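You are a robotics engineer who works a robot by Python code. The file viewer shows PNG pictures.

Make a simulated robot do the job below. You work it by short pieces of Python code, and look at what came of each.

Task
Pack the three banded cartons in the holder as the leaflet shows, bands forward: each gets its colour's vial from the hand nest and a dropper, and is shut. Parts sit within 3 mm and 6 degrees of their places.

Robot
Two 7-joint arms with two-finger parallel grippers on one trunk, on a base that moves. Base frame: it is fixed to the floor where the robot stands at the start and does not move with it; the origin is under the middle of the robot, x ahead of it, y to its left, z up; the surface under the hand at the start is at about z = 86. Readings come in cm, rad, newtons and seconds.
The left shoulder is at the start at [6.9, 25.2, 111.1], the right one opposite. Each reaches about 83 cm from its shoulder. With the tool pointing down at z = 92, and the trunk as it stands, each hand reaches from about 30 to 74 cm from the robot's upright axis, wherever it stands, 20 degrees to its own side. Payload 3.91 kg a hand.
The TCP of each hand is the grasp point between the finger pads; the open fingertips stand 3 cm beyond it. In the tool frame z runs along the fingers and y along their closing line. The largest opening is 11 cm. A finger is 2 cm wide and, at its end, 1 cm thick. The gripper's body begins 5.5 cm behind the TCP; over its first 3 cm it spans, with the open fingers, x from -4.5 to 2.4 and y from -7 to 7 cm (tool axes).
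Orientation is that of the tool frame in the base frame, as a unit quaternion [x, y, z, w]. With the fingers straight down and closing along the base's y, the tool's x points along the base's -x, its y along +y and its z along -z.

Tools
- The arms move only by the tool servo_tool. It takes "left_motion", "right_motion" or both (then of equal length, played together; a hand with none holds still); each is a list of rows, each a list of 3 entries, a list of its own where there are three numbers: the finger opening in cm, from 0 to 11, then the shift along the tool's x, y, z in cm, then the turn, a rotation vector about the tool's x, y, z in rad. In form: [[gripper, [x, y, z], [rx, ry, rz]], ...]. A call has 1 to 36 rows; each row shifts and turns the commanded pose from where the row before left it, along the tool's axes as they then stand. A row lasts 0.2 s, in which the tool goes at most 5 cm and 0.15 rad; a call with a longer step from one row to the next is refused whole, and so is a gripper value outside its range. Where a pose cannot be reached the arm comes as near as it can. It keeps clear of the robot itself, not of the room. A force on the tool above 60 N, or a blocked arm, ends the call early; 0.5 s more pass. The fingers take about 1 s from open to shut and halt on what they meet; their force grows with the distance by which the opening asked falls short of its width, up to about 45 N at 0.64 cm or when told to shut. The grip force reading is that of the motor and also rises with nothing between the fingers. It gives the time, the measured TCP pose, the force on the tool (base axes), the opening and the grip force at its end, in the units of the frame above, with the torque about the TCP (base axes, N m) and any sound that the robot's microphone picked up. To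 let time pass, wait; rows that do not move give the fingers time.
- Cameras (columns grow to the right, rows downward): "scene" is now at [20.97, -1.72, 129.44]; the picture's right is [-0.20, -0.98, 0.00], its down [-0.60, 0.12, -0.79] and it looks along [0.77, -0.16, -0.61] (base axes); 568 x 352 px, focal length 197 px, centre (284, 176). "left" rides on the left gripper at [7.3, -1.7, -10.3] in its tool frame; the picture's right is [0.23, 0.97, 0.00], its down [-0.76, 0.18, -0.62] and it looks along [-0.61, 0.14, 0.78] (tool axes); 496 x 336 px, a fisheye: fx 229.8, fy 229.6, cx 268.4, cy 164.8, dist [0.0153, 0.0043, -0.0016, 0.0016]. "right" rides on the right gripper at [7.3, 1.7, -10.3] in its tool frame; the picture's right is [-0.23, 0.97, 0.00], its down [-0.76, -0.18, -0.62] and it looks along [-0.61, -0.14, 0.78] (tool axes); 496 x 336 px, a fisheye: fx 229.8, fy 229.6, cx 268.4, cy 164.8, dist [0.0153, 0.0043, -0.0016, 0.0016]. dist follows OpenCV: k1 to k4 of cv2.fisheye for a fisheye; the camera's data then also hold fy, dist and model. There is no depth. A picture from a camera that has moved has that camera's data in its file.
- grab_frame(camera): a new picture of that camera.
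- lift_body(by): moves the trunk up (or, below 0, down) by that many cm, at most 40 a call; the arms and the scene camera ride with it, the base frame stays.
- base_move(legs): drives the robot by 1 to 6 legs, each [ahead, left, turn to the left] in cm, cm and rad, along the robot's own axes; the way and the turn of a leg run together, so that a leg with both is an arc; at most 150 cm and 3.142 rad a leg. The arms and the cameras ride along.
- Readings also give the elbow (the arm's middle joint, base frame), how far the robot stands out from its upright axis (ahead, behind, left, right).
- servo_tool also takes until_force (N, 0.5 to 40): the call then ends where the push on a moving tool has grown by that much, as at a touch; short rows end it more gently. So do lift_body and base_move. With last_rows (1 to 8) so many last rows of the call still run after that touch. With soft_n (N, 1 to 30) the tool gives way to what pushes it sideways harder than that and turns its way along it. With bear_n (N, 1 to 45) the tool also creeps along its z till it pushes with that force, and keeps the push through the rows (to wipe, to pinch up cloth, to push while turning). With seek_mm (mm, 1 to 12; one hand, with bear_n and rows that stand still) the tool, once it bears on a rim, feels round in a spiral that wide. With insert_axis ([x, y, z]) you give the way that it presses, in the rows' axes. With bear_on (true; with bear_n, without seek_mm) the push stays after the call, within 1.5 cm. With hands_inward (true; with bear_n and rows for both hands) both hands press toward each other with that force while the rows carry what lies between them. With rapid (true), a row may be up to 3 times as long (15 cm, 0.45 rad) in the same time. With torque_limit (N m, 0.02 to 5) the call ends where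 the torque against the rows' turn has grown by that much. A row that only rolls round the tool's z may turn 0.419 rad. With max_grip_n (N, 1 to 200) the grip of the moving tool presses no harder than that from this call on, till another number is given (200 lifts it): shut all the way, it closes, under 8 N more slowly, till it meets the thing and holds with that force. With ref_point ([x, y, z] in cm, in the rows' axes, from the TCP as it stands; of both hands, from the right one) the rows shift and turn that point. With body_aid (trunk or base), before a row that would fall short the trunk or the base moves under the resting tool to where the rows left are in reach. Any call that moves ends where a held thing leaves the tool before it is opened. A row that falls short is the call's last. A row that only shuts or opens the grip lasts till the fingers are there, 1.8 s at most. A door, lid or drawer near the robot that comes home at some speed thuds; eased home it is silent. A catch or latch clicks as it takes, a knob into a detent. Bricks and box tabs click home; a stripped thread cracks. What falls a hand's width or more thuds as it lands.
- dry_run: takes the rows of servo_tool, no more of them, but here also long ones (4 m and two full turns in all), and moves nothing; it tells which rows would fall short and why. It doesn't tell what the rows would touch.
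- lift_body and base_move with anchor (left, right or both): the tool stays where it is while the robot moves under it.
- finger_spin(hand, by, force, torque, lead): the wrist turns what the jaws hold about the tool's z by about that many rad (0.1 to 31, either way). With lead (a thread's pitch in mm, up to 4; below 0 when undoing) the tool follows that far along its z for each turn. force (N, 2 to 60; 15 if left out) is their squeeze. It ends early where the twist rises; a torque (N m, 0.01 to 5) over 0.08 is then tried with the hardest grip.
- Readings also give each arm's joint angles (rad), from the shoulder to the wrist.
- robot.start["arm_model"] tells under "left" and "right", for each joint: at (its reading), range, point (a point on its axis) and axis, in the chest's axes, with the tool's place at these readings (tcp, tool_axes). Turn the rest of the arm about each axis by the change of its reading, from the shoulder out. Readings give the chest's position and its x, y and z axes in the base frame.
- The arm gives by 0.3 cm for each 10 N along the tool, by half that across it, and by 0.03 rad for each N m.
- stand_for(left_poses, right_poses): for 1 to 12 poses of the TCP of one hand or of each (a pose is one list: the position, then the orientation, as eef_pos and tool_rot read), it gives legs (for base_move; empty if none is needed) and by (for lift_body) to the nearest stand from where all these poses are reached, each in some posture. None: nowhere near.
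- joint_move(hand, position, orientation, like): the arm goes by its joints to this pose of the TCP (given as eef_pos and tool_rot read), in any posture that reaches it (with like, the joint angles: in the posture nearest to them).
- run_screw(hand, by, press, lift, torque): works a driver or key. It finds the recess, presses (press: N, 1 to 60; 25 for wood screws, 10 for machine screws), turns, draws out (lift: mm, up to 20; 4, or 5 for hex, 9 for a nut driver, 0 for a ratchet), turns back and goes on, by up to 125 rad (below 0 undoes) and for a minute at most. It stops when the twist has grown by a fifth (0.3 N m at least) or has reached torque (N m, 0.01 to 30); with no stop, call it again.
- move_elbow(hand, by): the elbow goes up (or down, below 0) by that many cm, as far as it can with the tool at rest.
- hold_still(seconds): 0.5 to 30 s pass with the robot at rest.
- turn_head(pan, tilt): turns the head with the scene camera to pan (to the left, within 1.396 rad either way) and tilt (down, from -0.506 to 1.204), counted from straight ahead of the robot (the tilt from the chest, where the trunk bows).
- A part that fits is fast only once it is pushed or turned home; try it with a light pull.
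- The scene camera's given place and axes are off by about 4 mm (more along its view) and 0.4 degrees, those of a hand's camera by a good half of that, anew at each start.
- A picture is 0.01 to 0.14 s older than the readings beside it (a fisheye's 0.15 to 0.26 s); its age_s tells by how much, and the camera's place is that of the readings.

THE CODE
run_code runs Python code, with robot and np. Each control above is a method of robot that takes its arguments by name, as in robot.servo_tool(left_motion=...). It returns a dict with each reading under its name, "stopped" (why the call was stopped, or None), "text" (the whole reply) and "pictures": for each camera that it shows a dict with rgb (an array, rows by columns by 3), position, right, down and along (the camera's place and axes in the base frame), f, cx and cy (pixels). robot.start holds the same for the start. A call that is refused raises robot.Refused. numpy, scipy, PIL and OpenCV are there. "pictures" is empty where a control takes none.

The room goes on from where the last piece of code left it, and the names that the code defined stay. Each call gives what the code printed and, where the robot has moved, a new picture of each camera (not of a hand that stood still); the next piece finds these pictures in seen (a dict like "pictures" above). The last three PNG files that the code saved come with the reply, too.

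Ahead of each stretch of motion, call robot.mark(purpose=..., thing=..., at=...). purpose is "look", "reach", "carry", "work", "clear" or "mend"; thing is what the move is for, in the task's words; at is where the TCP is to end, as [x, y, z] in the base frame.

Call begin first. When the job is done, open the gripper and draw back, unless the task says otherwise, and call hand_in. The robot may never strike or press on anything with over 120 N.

Request:
begin()

```text
The code runs in /workdir/runs/start0.
time_s: 0.0
left_eef_pos: [42.89, -4.33, 121.36]
left_tool_rot: [-0.002, 1.0, 0.0, 0.0]
left_ft_force: [-0.6, 0.2, -0.3]
left_moment: [-0.02, 0.03, 0.03]
left_gripper_width: 11.01
left_grasp_force: 0.0
left_joint angles: [2.522, 0.002, -1.218, 1.274, 1.934, -2.011, 1.436]
left_elbow: [36.64, 22.03, 126.2]
right_eef_pos: [30.05, -39.81, 120.53]
right_tool_rot: [0.001, 1.0, 0.001, 0.0]
right_ft_force: [-0.2, -1.3, 0.0]
right_moment: [0.02, 0.0, 0.01]
right_gripper_width: 10.99
right_grasp_force: 0.0
right_joint angles: [0.705, 2.0, 0.49, 2.009, -0.84, 1.944, -2.492]
right_elbow: [6.38, -55.17, 126.32]
trunk travel left (down, up): [-37.5, 13.9]
robot x, y, heading: [-0.05, -0.04, -0.003]
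stands out: [47.8, 30.0, 31.5, 62.8]
chest position: [5.17, 0.03, 111.97]
chest axes: [[0.8749, 0.0, -0.4843], [0.0, 1.0, 0.0], [0.4843, 0.0, 0.8749]]
head pan, tilt: [-0.199, 0.661]
at 0 s; pictures: scene, right, left
```

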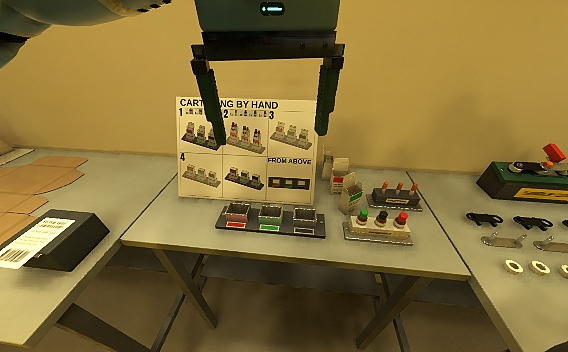

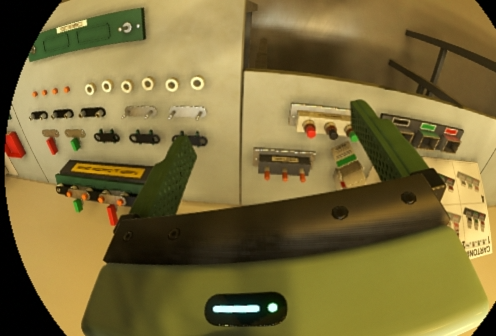

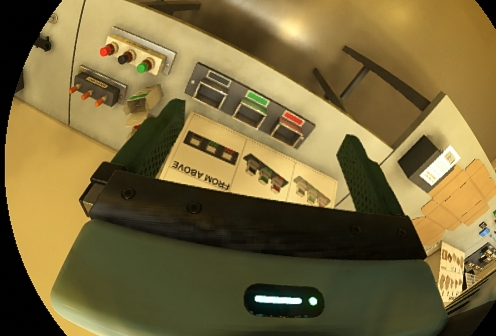

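```python
from PIL import Image
import cv2
print(robot.start.keys())
print(robot.start["arm_model"])
P=robot.start["pictures"]
for k in P:
    print(k,{a:(b if a!='rgb' else b.shape) for a,b in P[k].items()})
def crop(p,box,s,name):
    im=Image.fromarray(p['rgb'] if isinstance(p,dict) else p).crop(box)
    im=im.resize((im.width*s,im.height*s),Image.BICUBIC); im.save(name)
crop(P['scene'],(170,90,330,210),7,'a.png')
crop(P['scene'],(300,130,440,260),7,'b.png')
crop(P['scene'],(200,180,340,250),7,'c.png')
```

```text
dict_keys(['stopped', 'text', 'time_s', 'left_eef_pos', 'left_tool_rot', 'left_ft_force', 'left_moment', 'left_gripper_width', 'left_grasp_force', 'left_joint angles', 'left_elbow', 'right_eef_pos', 'right_tool_rot', 'right_ft_force', 'right_moment', 'right_gripper_width', 'right_grasp_force', 'right_joint angles', 'right_elbow', 'trunk travel left (down, up)', 'robot x, y, heading', 'stands out', 'chest position', 'chest axes', 'head pan, tilt', 'pictures', 'arm_model'])
{'left': {'at': [2.522, 0.00192, -1.21789, 1.27409, 1.93365, -2.0101, 1.43571], 'range': [[-1.15192, 2.96706], [-0.40143, 2.56563], [-2.56563, 2.56563], [0.03491, 2.51327], [-2.86234, 2.86234], [-2.00713, 2.00713], [-3.00197, 3.00197]], 'point': [[2.0, 18.2, 0.0], [2.0, 25.2, 0.0], [7.8, 25.22, 8.13], [20.48, 22.45, 27.7], [21.43, 14.46, 34.1], [19.38, -4.27, 43.11], [22.04, -4.27, 38.3]], 'axis': [[0.0, -1.0, 0.0], [-0.8141, 0.0, 0.5807], [-0.5807, -0.002, -0.8141], [0.7644, -0.3456, -0.5443], [0.0983, 0.8968, -0.4314], [-0.8671, -0.1356, -0.4794], [-0.4838, -0.0002, 0.8752]], 'slides': [False, False, False, False, False, False, False], 'tcp': [28.57, -4.27, 26.49], 'tool_axes': [[-0.8752, -0.0009, -0.4838], [-0.0009, 1.0, -0.0003], [0.4838, 0.0002, -0.8752]]}, 'right': {'at': [0.70529, 1.99997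, 0.49009, 2.00852, -0.83968, 1.94499, -2.49216], 'range': [[-1.15192, 2.96706], [-0.40143, 2.56563], [-2.56563, 2.56563], [0.03491, 2.51327], [-2.86234, 2.86234], [-2.00713, 2.00713], [-3.00197, 3.00197]], 'point': [[2.0, -18.2, 0.0], [2.0, -25.2, 0.0], [-0.69, -34.28, 3.16], [-5.79, -54.87, 13.24], [-1.39, -51.56, 21.91], [8.46, -39.81, 36.1], [11.12, -39.8, 31.28]], 'axis': [[0.0, -1.0, 0.0], [-0.7614, 0.0, -0.6483], [-0.2697, -0.9093, 0.3168], [-0.8785, 0.3671, 0.3057], [0.4715, 0.5629, 0.6789], [-0.5291, 0.7964, -0.2928], [0.4844, 0.0001, -0.8749]], 'slides': [False, False, False, False, False, False, False], 'tcp': [17.66, -39.8, 19.47], 'tool_axes': [[-0.8749, 0.0001, -0.4844], [0.0, 1.0, 0.0001], [0.4844, 0.0001, -0.8749]]}}
scene {'position': array([ 20.97,  -1.72, 129.44]), 'right': array([-0.1969, -0.9804,  0.    ]), 'down': array([-0.6018,  0.1208, -0.7895]), 'along': array([ 0.774 , -0.1554, -0.6138]), 'f': 196.7, 'cx': 284.0, 'cy': 176.0, 'age_s': 0.129, 'rgb': (352, 568, 3)}
right {'position': array([ 22.76, -38.1 , 130.74]), 'right': array([0.2293, 0.9733, 0.0015]), 'down': array([ 0.7607, -0.1801,  0.6237]), 'along': array([ 0.6073, -0.1418, -0.7816]), 'f': 229.8, 'cx': 268.4, 'cy': 164.8, 'fy': 229.6, 'dist': array([ 0.0153,  0.0043, -0.0016,  0.0016]), 'model': 'fisheye', 'age_s': 0.177, 'rgb': (336, 496, 3)}
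left {'position': array([ 35.73,  -6.08, 131.68]), 'right': array([-2.269e-01,  9.739e-01, -5.000e-04]), 'down': array([0.7625, 0.178 , 0.6221]), 'along': array([ 0.6059,  0.1408, -0.783 ]), 'f': 229.8, 'cx': 268.4, 'cy': 164.8, 'fy': 229.6, 'dist': array([ 0.0153,  0.0043, -0.0016,  0.0016]), 'model': 'fisheye', 'age_s': 0.183, 'rgb': (336, 496, 3)}
at 0 s; pictures: a.png, b.png, c.png
```

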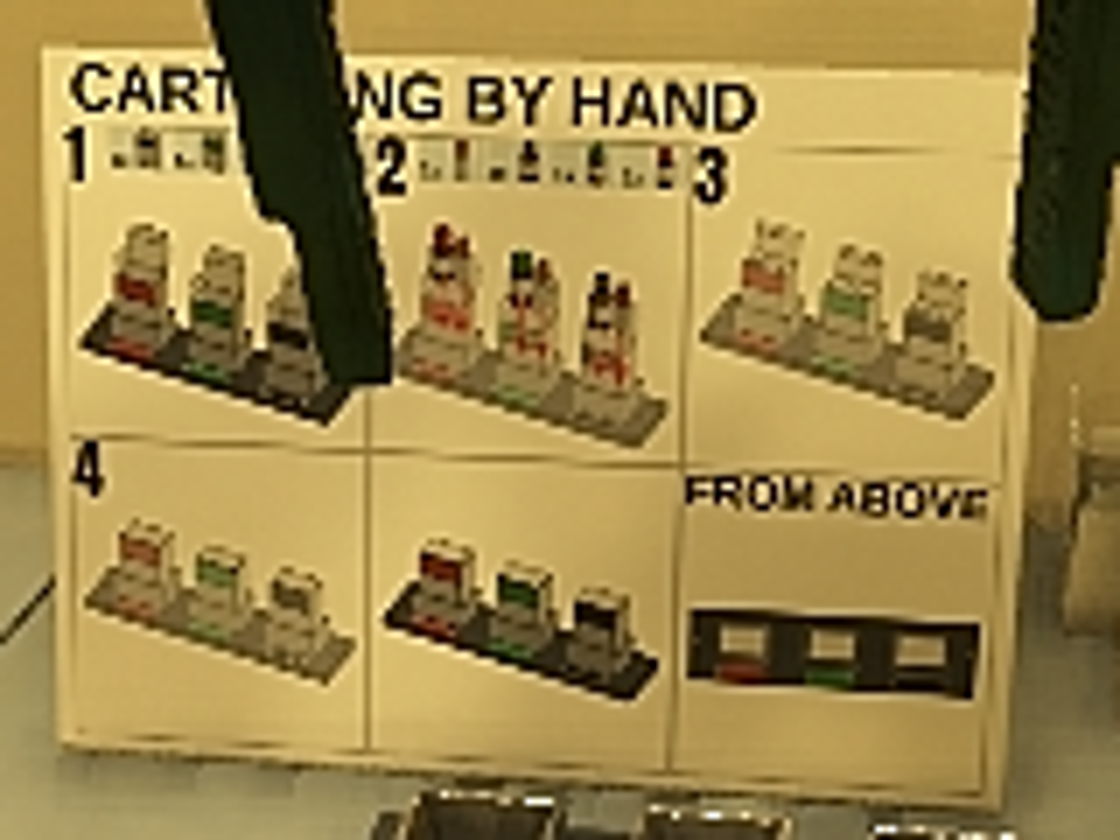

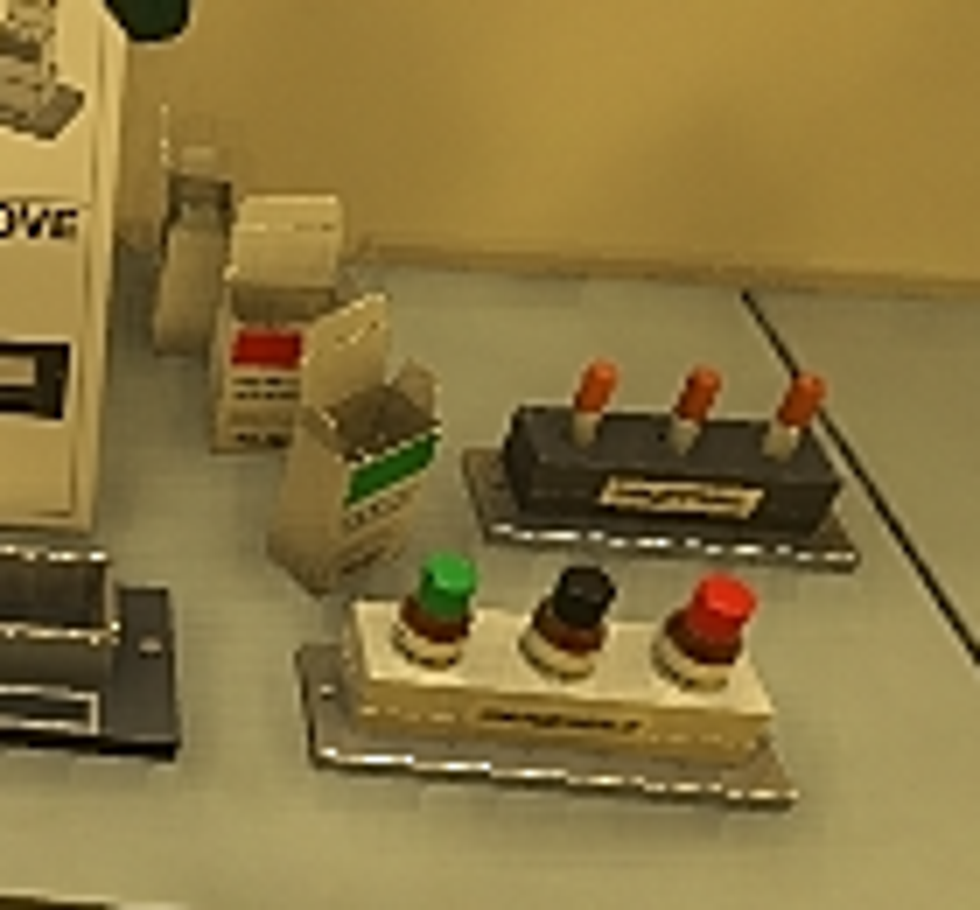

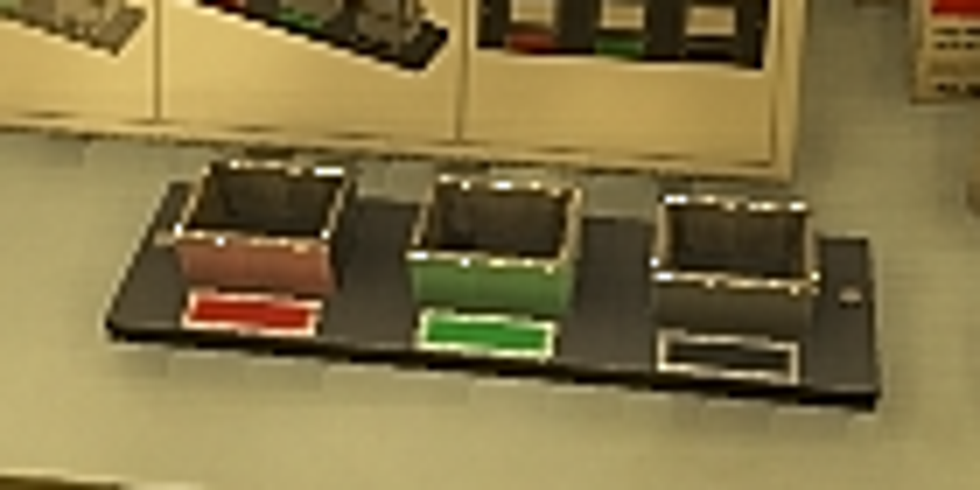

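```python
from scipy.spatial.transform import Rotation as R
np.set_printoptions(precision=3,suppress=True,linewidth=150)
def ray(p,u,v):
    if p.get('model')=='fisheye':
        K=np.array([[p['f'],0,p['cx']],[0,p['fy'],p['cy']],[0,0,1.]])
        x=(u-p['cx'])/p['f']; y=(v-p['cy'])/p['fy']
        td=np.hypot(x,y); k=p['dist']; t=td
        for _ in range(20):
            f=t*(1+k[0]*t**2+k[1]*t**4+k[2]*t**6+k[3]*t**8)-td
            df=1+3*k[0]*t**2+5*k[1]*t**4+7*k[2]*t**6+9*k[3]*t**8
            t-=f/df
        s=np.sin(t)/max(td,1e-9)
        d=x*s*p['right']+y*s*p['down']+np.cos(t)*p['along']
    else:
        d=(u-p['cx'])/p['f']*p['right']+(v-p['cy'])/p['f']*p['down']+p['along']
    return d/np.linalg.norm(d)
def onz(p,u,v,z):
    d=ray(p,u,v); return p['position']+d*(z-p['position'][2])/d[2]
def proj(p,X):
    X=np.atleast_2d(X)-p['position']
    x=X@p['right'];y=X@p['down'];z=X@p['along']
    if p.get('model')=='fisheye':
        r=np.hypot(x,y); t=np.arctan2(r,z);k=p['dist']
        td=t*(1+k[0]*t**2+k[1]*t**4+k[2]*t**6+k[3]*t**8)
        s=td/np.maximum(r,1e-9)
        return np.stack([p['cx']+p['f']*x*s,p['cy']+p['fy']*y*s],-1)
    return np.stack([p['cx']+p['f']*x/z,p['cy']+p['f']*y/z],-1)
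def tri(obs):
    A=np.zeros((3,3));b=np.zeros(3)
    for p,u,v in obs:
        d=ray(p,u,v);M=np.eye(3)-np.outer(d,d);A+=M;b+=M@p['position']
    X=np.linalg.solve(A,b)
    return X,[np.round(proj(p,X)[0]-[u,v],1) for p,u,v in obs]
S=P['scene']
for n,(u,v,z) in dict(holderFL=(215.5,227,86),holderFR=(325,238,86),holderBR=(324,214,86.6),leafL=(178,196,86),leafR=(313,205,86),greenc=(345.5,214.5,86),redc=(330.5,194,86),blackc=(322,180,86),vialG=(364,211.5,92),vialK=(383.5,213.5,92),vialR=(403.5,215,92),drop=(385.5,183,93),tableF=(300,258,86),tableB=(380,167,86)).items():
    print(n,onz(S,u,v,z))
crop(P['right'],(240,80,496,270),5,'a.png')
crop(P['left'],(60,20,340,220),5,'b.png')
```

```text
holderFL [57.406  9.815 86.   ]
holderFR [ 48.327 -17.919  86.   ]
holderBR [ 55.501 -20.248  86.6  ]
leafL [72.224 22.389 86.   ]
leafR [ 60.011 -18.504  86.   ]
greenc [ 54.59 -26.5   86.  ]
redc [ 63.545 -25.535  86.   ]
blackc [ 70.884 -25.331  86.   ]
vialG [ 49.946 -28.073  92.   ]
vialK [ 48.385 -32.497  92.   ]
vialR [ 46.975 -37.057  92.   ]
drop [ 57.926 -39.018  93.   ]
tableF [ 44.332 -10.233  86.   ]
tableB [ 74.017 -49.803  86.   ]
at 0 s; pictures: a.png, b.png
```

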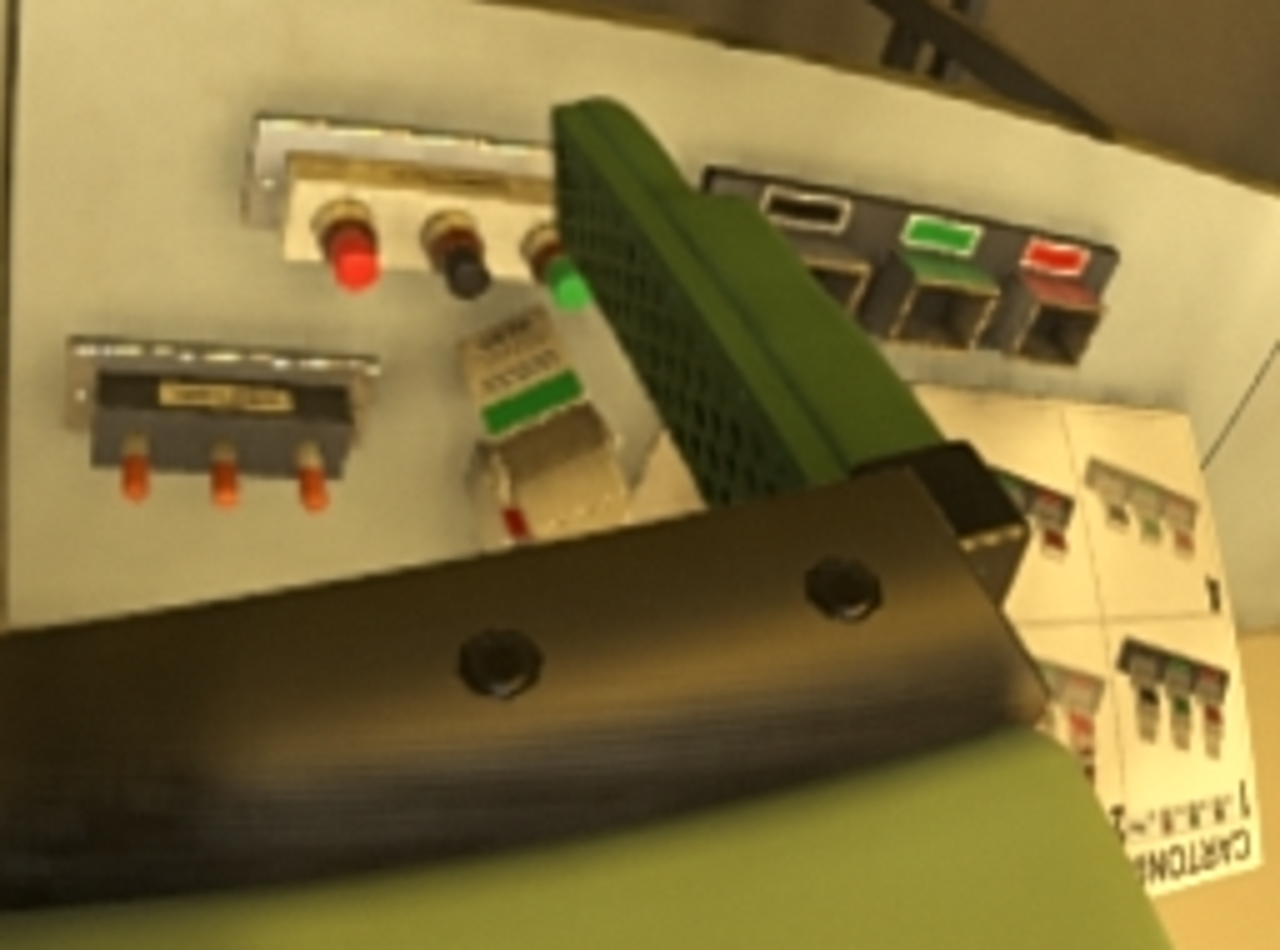

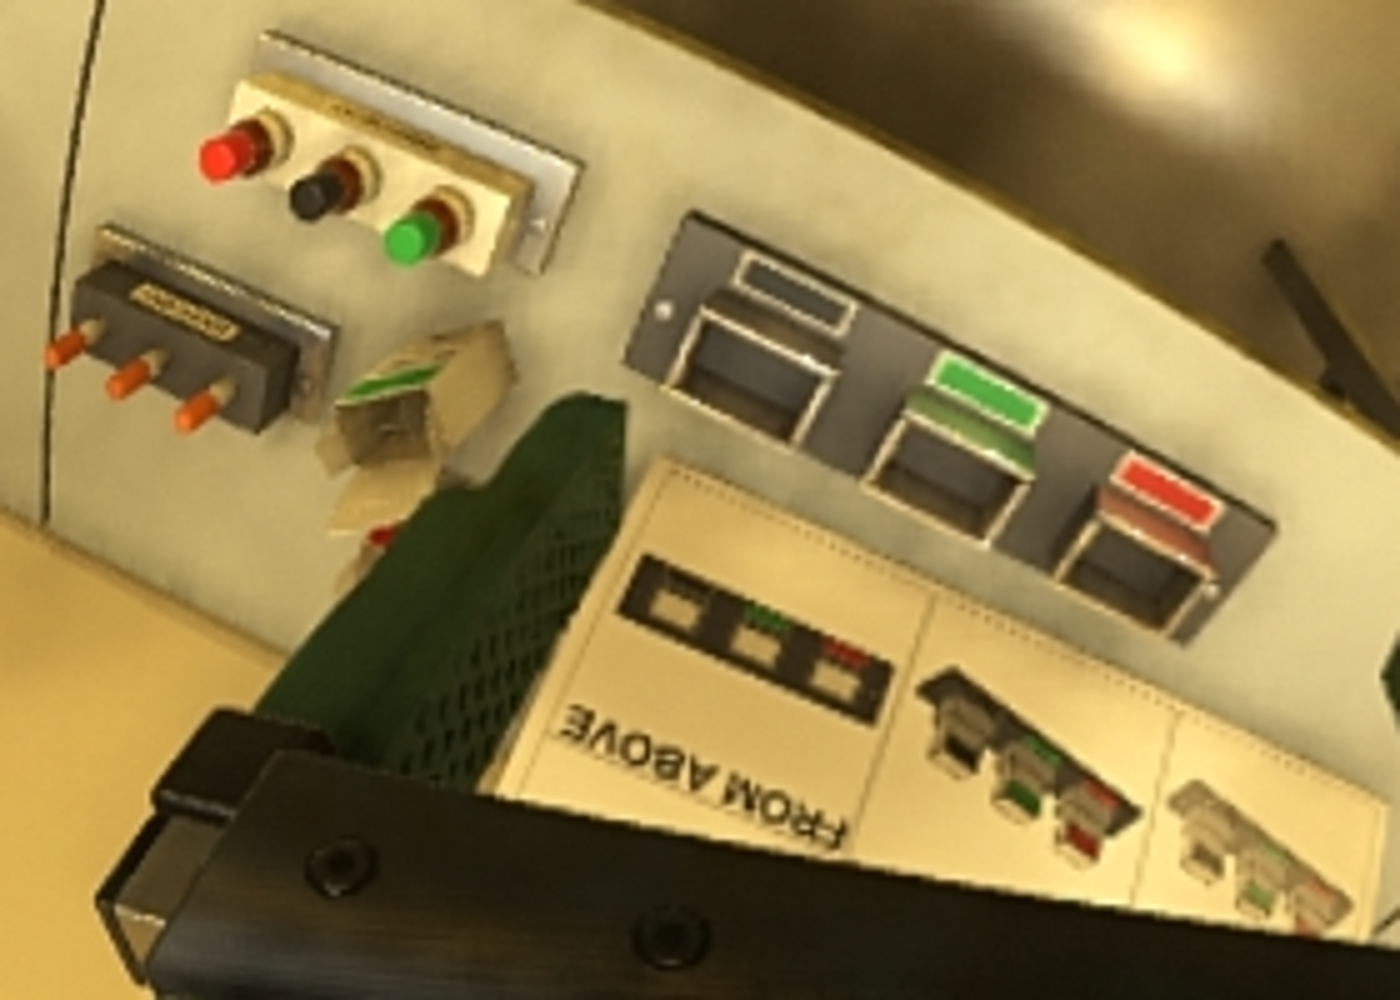

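```python
L=P['left'];Rr=P['right']
def c2(box,s,x,y): return (box[0]+x/s-0.5,box[1]+y/s-0.5)
bs_c=(200,180);bs_b=(300,130);bs_a=(170,90);bl=(60,20);br=(240,80)
pts={
'holderFLtop':[(S,*c2(bs_c,7,108,322)),(L,*c2(bl,5,1275,530)),(Rr,*c2(br,5,1117,252))],
'holderFRtop':[(S,*c2(bs_c,7,878,393)),(L,*c2(bl,5,692,218)),(Rr,*c2(br,5,703,178))],
'holderBRtop':[(S,*c2(bs_c,7,870,240)),(L,*c2(bl,5,625,360))],
'screwR':[(S,*c2(bs_c,7,850,293)),(L,*c2(bl,5,664,310))],
'greenpocketFL':[(S,*c2(bs_c,7,412,257)),(L,*c2(bl,5,1033,480)),(Rr,*c2(br,5,997,292))],
'greenpocketFR':[(S,*c2(bs_c,7,572,266)),(L,*c2(bl,5,905,412)),(Rr,*c2(br,5,915,280))],
'greenpocketBR':[(S,*c2(bs_c,7,578,190)),(L,*c2(bl,5,864,482)),(Rr,*c2(br,5,893,340))],
'leafBR':[(S,*c2(bs_c,7,790,178)),(L,*c2(bl,5,660,458))],
'leafBL':[(S,*c2(bs_a,7,62,745)),(L,*c2(bl,5,1385,805)),(Rr,*c2(br,5,1188,412))],
'leafTL':[(S,*c2(bs_a,7,42,46)),(Rr,*c2(br,5,1262,862))],
'vialG':[(S,*c2(bs_b,7,450,572)),(L,*c2(bl,5,405,245)),(Rr,*c2(br,5,572,292))],
'vialK':[(S,*c2(bs_b,7,587,585)),(L,*c2(bl,5,310,200)),(Rr,*c2(br,5,468,278))],
'vialR':[(S,*c2(bs_b,7,724,595)),(L,*c2(bl,5,218,162)),(Rr,*c2(br,5,357,270))],
'drop1':[(S,*c2(bs_b,7,601,370)),(L,*c2(bl,5,186,422)),(Rr,*c2(br,5,316,502))],
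'drop2':[(S,*c2(bs_b,7,705,377)),(L,*c2(bl,5,116,388)),(Rr,*c2(br,5,226,497))],
'drop3':[(S,*c2(bs_b,7,810,384)),(L,*c2(bl,5,55,358)),(Rr,*c2(br,5,135,491))],
'gcFL':[(S,*c2(bs_b,7,345,460)),(L,*c2(bl,5,425,388)),(Rr,*c2(br,5,585,402))],
'gcFR':[(S,*c2(bs_b,7,440,422)),(L,*c2(bl,5,335,404)),(Rr,*c2(br,5,490,440))],
}
T0={}
for k,o in pts.items():
    X,e=tri(o);T0[k]=X;print(k,X,e)
d=T0['holderFLtop']-T0['holderFRtop'];print(np.arctan2(-d[0],d[1]),np.linalg.norm(d))
```

```text
holderFLtop [57.284  9.664 86.717] [array([0.5, 0.1]), array([0.5, 0.5]), array([ 0. , -0.1])]
holderFRtop [ 48.834 -17.871  86.269] [array([-0.7,  0.1]), array([-1.3,  0.5]), array([ 0.2, -0.7])]
holderBRtop [ 54.796 -19.674  87.607] [array([-0.4,  0. ]), array([-0.5, -0.2])]
screwR [ 52.27  -18.003  87.808] [array([-0.1,  0. ]), array([-0.1, -0. ])]
greenpocketFL [55.956 -1.859 89.62 ] [array([-0.1, -0.7]), array([ 0. , -0.1]), array([-0.2, -0.6])]
greenpocketFR [54.084 -7.54  89.848] [array([-0.4, -0.4]), array([-0.5,  0.1]), array([-0. , -0.7])]
greenpocketBR [57.278 -8.515 90.259] [array([ 0.1, -0.1]), array([0.1, 0.3]), array([ 0. , -0.3])]
leafBR [ 59.838 -18.144  86.284] [array([-0.2,  0. ]), array([-0.3, -0.1])]
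leafBL [71.798 21.802 86.512] [array([ 0.8, -0.4]), array([1.1, 0.2]), array([-0.3, -0.3])]
leafTL [ 86.596  17.862 112.323] [array([0.1, 0.2]), array([0.1, 0.2])]
vialG [ 48.82  -26.809  93.623] [array([-0.5, -0. ]), array([-0.6, -0.1]), array([-0. , -0.2])]
vialK [ 47.346 -31.022  93.615] [array([-0.8,  0.1]), array([-0.8, -0.3]), array([-0.,  0.])]
vialR [ 46.022 -35.28   93.667] [array([-0.8, -0. ]), array([-0.6, -0.3]), array([-0.1, -0.1])]
drop1 [ 57.568 -38.438  93.515] [array([-0.4,  0.3]), array([-0.6,  0.2]), array([ 0.1, -0.1])]
drop2 [ 56.289 -42.262  93.569] [array([-0.3,  0.3]), array([-0.5,  0.2]), array([ 0.1, -0. ])]
drop3 [ 55.139 -46.076  93.479] [array([-0.7,  0.4]), array([-0.9, -0. ]), array([0.1, 0.1])]
gcFL [ 54.805 -26.108  93.348] [array([0.3, 0.4]), array([-0.1,  0.7]), array([ 0.2, -0.2])]
gcFR [ 55.928 -30.458  93.442] [array([-0.2,  0.6]), array([-0.7,  0.4]), array([0.3, 0. ])]
-0.2977343823194767 28.805489441315558
at 0 s; pictures: none, as the robot has not moved
```

```python
robot.mark(purpose="reach",thing="the holder and cartons (step square to the table)",at=[45.6,-17.6,121.4])
r=robot.base_move(legs=[[6,0,-0.295]])
print(r['text'])
```

```text
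time_s: 1.8
left_eef_pos: [45.76, -17.3, 121.36]
left_tool_rot: [0.146, 0.989, 0.001, 0.0]
left_ft_force: [-1.0, 0.2, -0.1]
left_moment: [-0.02, 0.01, -0.03]
left_gripper_width: 11.01
left_grasp_force: 0.1
left_joint angles: [2.522, 0.002, -1.218, 1.274, 1.934, -2.011, 1.436]
left_elbow: [47.41, 10.25, 126.56]
right_eef_pos: [23.23, -47.59, 120.46]
right_tool_rot: [0.146, 0.989, 0.001, 0.0]
right_ft_force: [-0.8, 0.1, 0.0]
right_moment: [0.0, 0.01, 0.06]
right_gripper_width: 10.99
right_grasp_force: 0.1
right_joint angles: [0.705, 2.0, 0.49, 2.009, -0.84, 1.944, -2.492]
right_elbow: [-3.68, -55.2, 126.47]
trunk travel left (down, up): [-37.5, 13.9]
robot x, y, heading: [5.9, -0.79, -0.288]
stands out: [47.8, 29.9, 31.5, 62.8]
chest position: [10.81, -2.4, 112.0]
chest axes: [[0.8378, -0.2517, -0.4845], [0.2878, 0.9577, 0.0002], [0.464, -0.1396, 0.8748]]
head pan, tilt: [-0.199, 0.661]
at 2 s; pictures: scene, right, left
```

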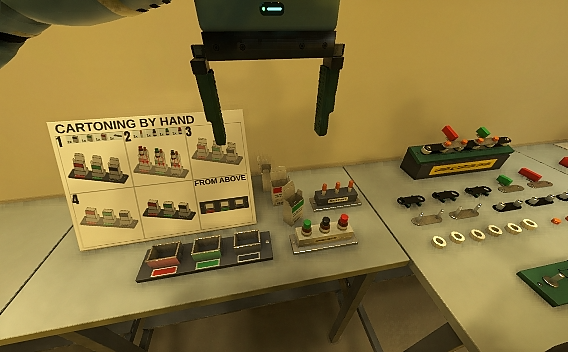

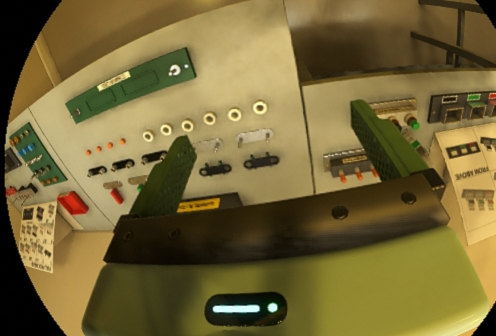

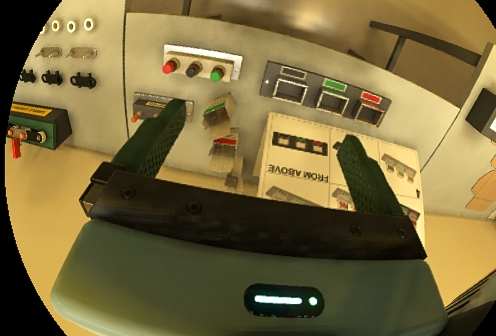

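```python
YAW=-0.298
RW=R.from_euler('z',YAW)   # W -> base
def toW(X): return RW.inv().apply(X)
def toB(X): return RW.apply(X)
def picW(p):
    q=dict(p)
    for k in ('position','right','down','along'): q[k]=toW(np.array(p[k],float))
    return q
PIC={}
def keep(name,pics):
    for k,p in pics.items(): PIC[name+k[0]]=picW(p)
keep('0',P); keep('1',seen)
ST={'r':r}
def pose(h,r=None):
    r=r or ST['r']
    return toW(np.array(r[h+'_eef_pos'])), RW.inv()*R.from_quat(r[h+'_tool_rot'])
RD=R.from_quat([0,1,0,0])
def ori(yaw=0,pitch=0,roll=0):
    # degrees; pitch>0: fingers point forward; roll>0: fingers point to the left; yaw about world z last
    return R.from_euler('z',yaw,degrees=True)*R.from_euler('x',roll,degrees=True)*R.from_euler('y',-pitch,degrees=True)*RD
def rows_from(p0,R0,seq):
    rows=[]
    for p,Rn,g in seq:
        rows.append([float(np.clip(g,0,11)),[float(a) for a in R0.inv().apply(p-p0)],[float(a) for a in (R0.inv()*Rn).as_rotvec()]])
        p0,R0=p,Rn
    return rows
from scipy.spatial.transform import Slerp
from scipy.ndimage import gaussian_filter1d
def plan(p0,R0,g0,wps,v=4.0,w=0.13,blend=1.0,n=None):
    # wps: list of (pos,rot,grip[,speed]); smooth sampled path
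    ps=[np.array(p0,float)];Rs=[R0];gs=[g0];ts=[0.]
    for wp in wps:
        p=np.array(wp[0],float);Rn=wp[1];vv=wp[3] if len(wp)>3 else v
        dt=max(np.linalg.norm(p-ps[-1])/vv,(Rs[-1].inv()*Rn).magnitude()/w,1e-3)
        ps.append(p);Rs.append(Rn);gs.append(wp[2]);ts.append(ts[-1]+dt)
    ts=np.array(ts);ps=np.array(ps)
    qs=np.array([x.as_quat() for x in Rs])
    sl=Slerp(ts,R.from_quat(qs))
    pad=2*blend
    tt=np.arange(-pad-3,ts[-1]+pad+3,0.02);tc=np.clip(tt,0,ts[-1])
    PP=np.stack([np.interp(tc,ts,ps[:,i]) for i in range(3)],1)
    Q=sl(tc).as_quat()
    for i in range(1,len(Q)):
        if Q[i]@Q[i-1]<0: Q[i]*=-1
    G=np.interp(tc,ts,gs)
    if blend>0:
        sg=blend*0.5/0.02
        PP=gaussian_filter1d(PP,sg,axis=0,mode='nearest');Q=gaussian_filter1d(Q,sg,axis=0,mode='nearest')
    t0,t1=-blend*0.6,ts[-1]+blend*0.6
    N=max(int(np.ceil(t1-t0)),1) if n is None else n
    seq=[]
    for i in range(1,N+1):
        j=np.argmin(abs(tt-(t0+(t1-t0)*i/N)))
        seq.append((PP[j],R.from_quat(Q[j]),G[j]))
    seq[-1]=(ps[-1],Rs[-1],gs[-1])
    return seq
GR={'left':11.,'right':11.}
def mkrows(h,wps,**k):
    p0,R0=pose(h)
    return rows_from(p0,R0,plan(p0,R0,GR[h],wps,**k))
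def show(r,hs=('left','right')):
    print('t',r['time_s'],'stopped:',r['stopped'])
    for h in hs:
        p,Rr_=pose(h,r)
        e=(Rr_*RD.inv()).as_euler('ZXY',degrees=True)
        print(h,'W',p,'yaw,roll,pitch',np.round([e[0],e[1],-e[2]],1),'F',toW(np.array(r[h+'_ft_force'])).round(1),'w',r[h+'_gripper_width'],'gf',r[h+'_grasp_force'],'q',r[h+'_joint angles'])
    known=('time_s','left_','right_','trunk travel','robot x','stands out','chest','head pan')
    for l in r['text'].split('\n'):
        if not l.startswith(known): print('  >',l)
def servo(h,rows,**k):
    r=robot.servo_tool(**{h+'_motion':rows},**k);ST['r']=r;GR[h]=rows[-1][0];show(r,(h,));return r
def go(h,wps,v=4.0,w=0.13,blend=1.0,extra=0,**k):
    rows=mkrows(h,wps,v=v,w=w,blend=blend)
    rows+=[[rows[-1][0],[0,0,0],[0,0,0]]]*extra
    return servo(h,rows,**k)
def dry(h,wps,**k):
    rows=mkrows(h,wps,**k)
    d=robot.dry_run(**{h+'_motion':rows});print(len(rows),d['text'])
def mark(purpose,thing,atW): robot.mark(purpose=purpose,thing=thing,at=[round(float(a),1) for a in toB(np.array(atW,float))])
show(r)
for k in T0: print(k,toW(T0[k]))
dry('left',[([63,22,108],ori(-5,42),11)])
crop(seen['left'],(140,40,400,220),5,'a.png')
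crop(seen['scene'],(240,140,370,260),8,'b.png')
crop(seen['scene'],(45,105,260,255),6,'c.png')
```

```text
t 1.8 stopped: None
left W [ 48.823  -3.102 121.36 ] yaw,roll,pitch [ 0.3  0.1 -0. ] F [-1.  -0.1 -0.1] w 11.01 gf 0.1 q [2.522, 0.002, -1.218, 1.274, 1.934, -2.011, 1.436]
right W [ 36.179 -38.672 120.46 ] yaw,roll,pitch [ 0.3  0.1 -0. ] F [-0.8 -0.1  0. ] w 10.99 gf 0.1 q [0.705, 2.0, 0.49, 2.009, -0.84, 1.944, -2.492]
holderFLtop [51.921 26.057 86.717]
holderFRtop [51.929 -2.745 86.269]
holderBRtop [58.157 -2.718 87.607]
screwR [55.252 -1.863 87.808]
greenpocketFL [54.036 14.652 89.62 ]
greenpocketFR [53.915  8.672 89.848]
greenpocketBR [57.253  8.678 90.259]
leafBR [62.528  0.224 86.284]
leafBL [62.232 41.921 86.512]
leafTL [ 77.535  42.5   112.323]
vialG [ 54.54  -11.293  93.623]
vialK [ 54.368 -15.753  93.615]
vialR [ 54.352 -20.213  93.667]
drop1 [ 66.316 -19.841  93.515]
drop2 [ 66.217 -23.872  93.569]
drop3 [ 66.237 -27.856  93.479]
gcFL [60.056 -8.866 93.348]
gcFR [ 62.406 -12.695  93.442]
10 every row is in reach
at 2 s; pictures: scene, a.png, b.png, c.png
```

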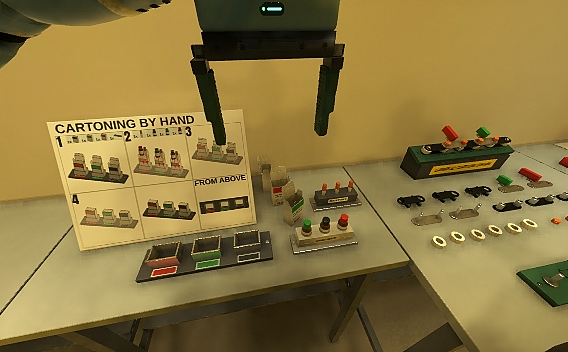

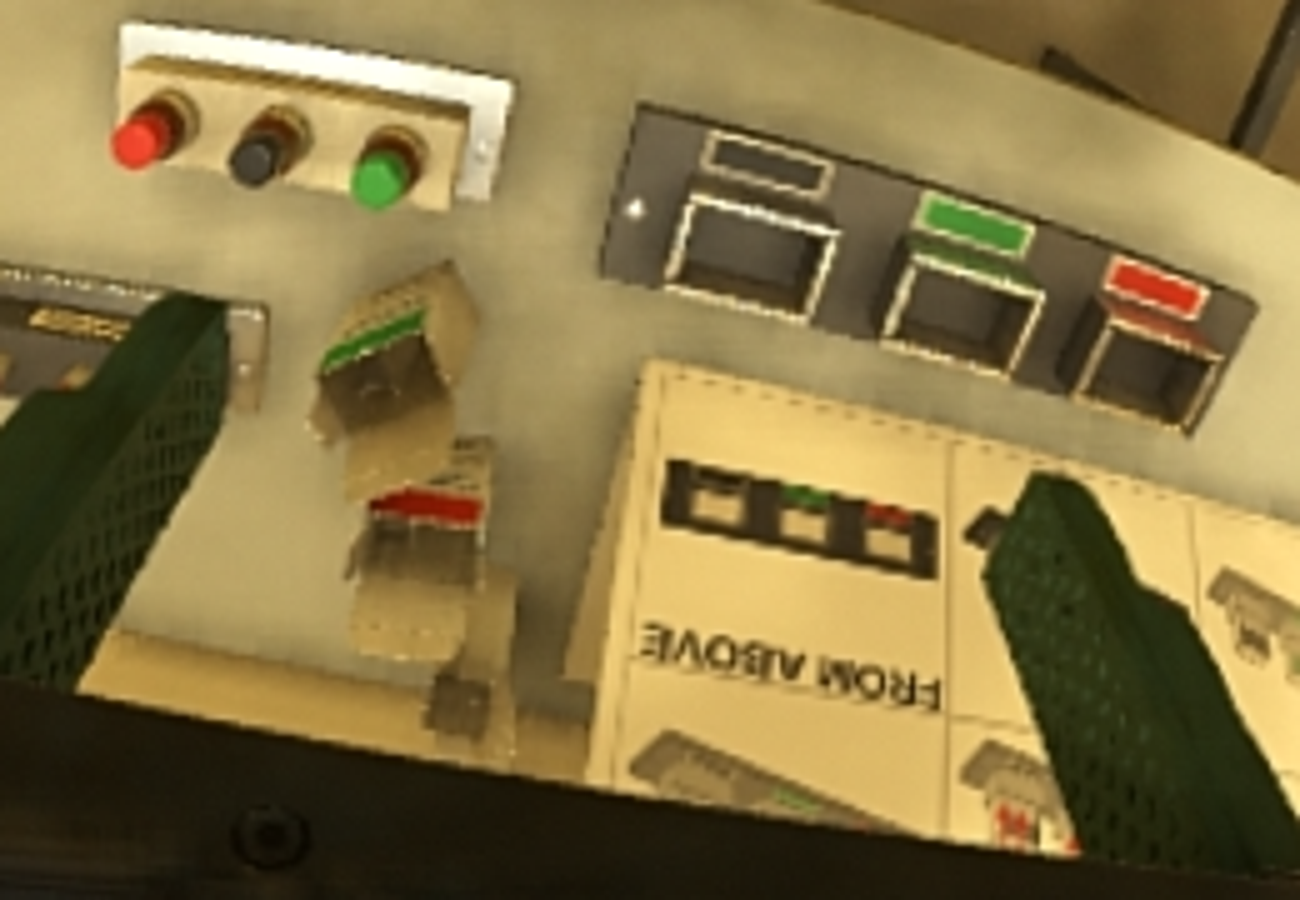

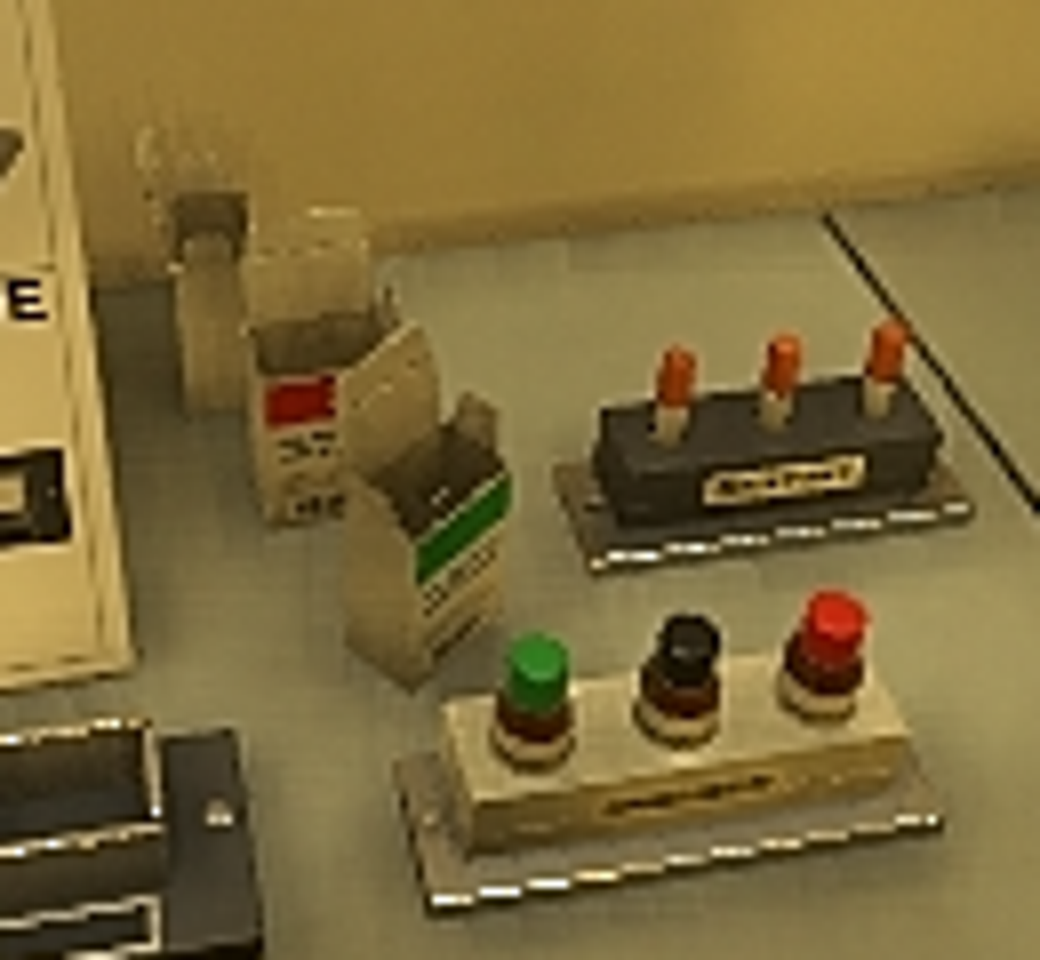

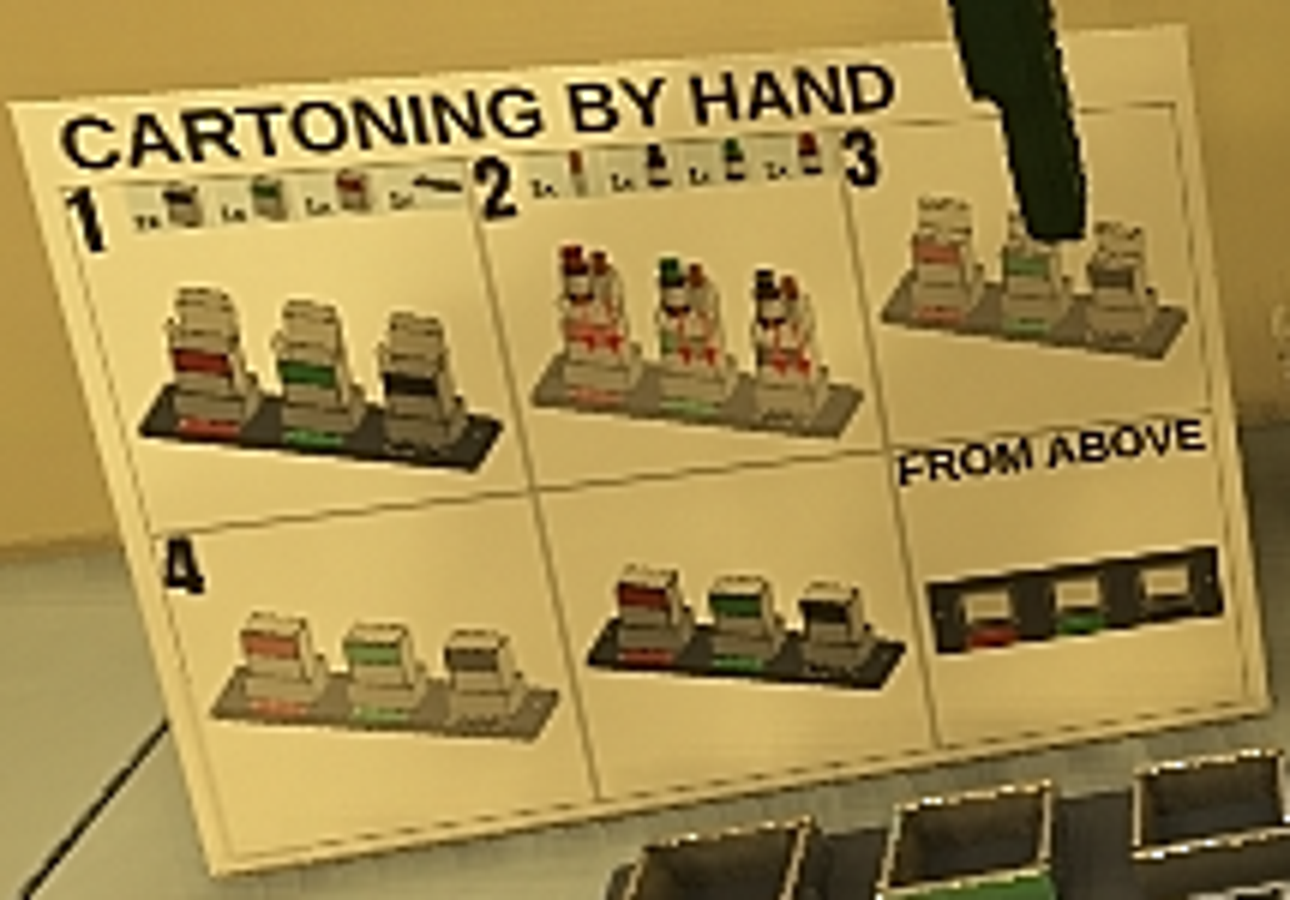

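```python
mark('look','the leaflet',[65.5,17,107.5])
r=go('left',[([65.5,17,107.5],ori(-10,42),11)])
p=robot.grab_frame(camera='left')['pictures']; keep('2',p)
def rect(p,o,ex,ey,w,h,s,name=None):
    # orthophoto of a plane: origin o top-left, ex right, ey down, size cm, s px/cm
    xs,ys=np.meshgrid(np.arange(int(w*s))/s,np.arange(int(h*s))/s)
    X=np.array(o)+xs.reshape(-1,1)*np.array(ex)+ys.reshape(-1,1)*np.array(ey)
    uv=proj(p,X).astype(np.float32).reshape(xs.shape+(2,))
    im=cv2.remap(p['rgb'],uv[...,0],uv[...,1],cv2.INTER_CUBIC)
    if name: Image.fromarray(im).save(name)
    return im
ey=np.array([-15.3,0,-25.8]);ey/=np.linalg.norm(ey)
rect(PIC['2l'],[77.6,42.3,112.3],[0,-1,0],ey,43,30,32,'a.png')
rect(PIC['2l'],np.array([77.6,29,112.3])+ey*2,[0,-1,0],ey,29,15,50,'b.png');
```

```text
t 3.9 stopped: None
left W [ 65.555  17.248 107.42 ] yaw,roll,pitch [-9.7  0.  42. ] F [0.3 0.2 0.3] w 11.01 gf 0.2 q [2.288, 0.728, -1.511, 1.894, 1.161, -1.318, 1.045]
  > left joints allow a turn about the tool's z of: [4.189, -2.618]
at 4 s; pictures: scene, left, a.png, b.png
```

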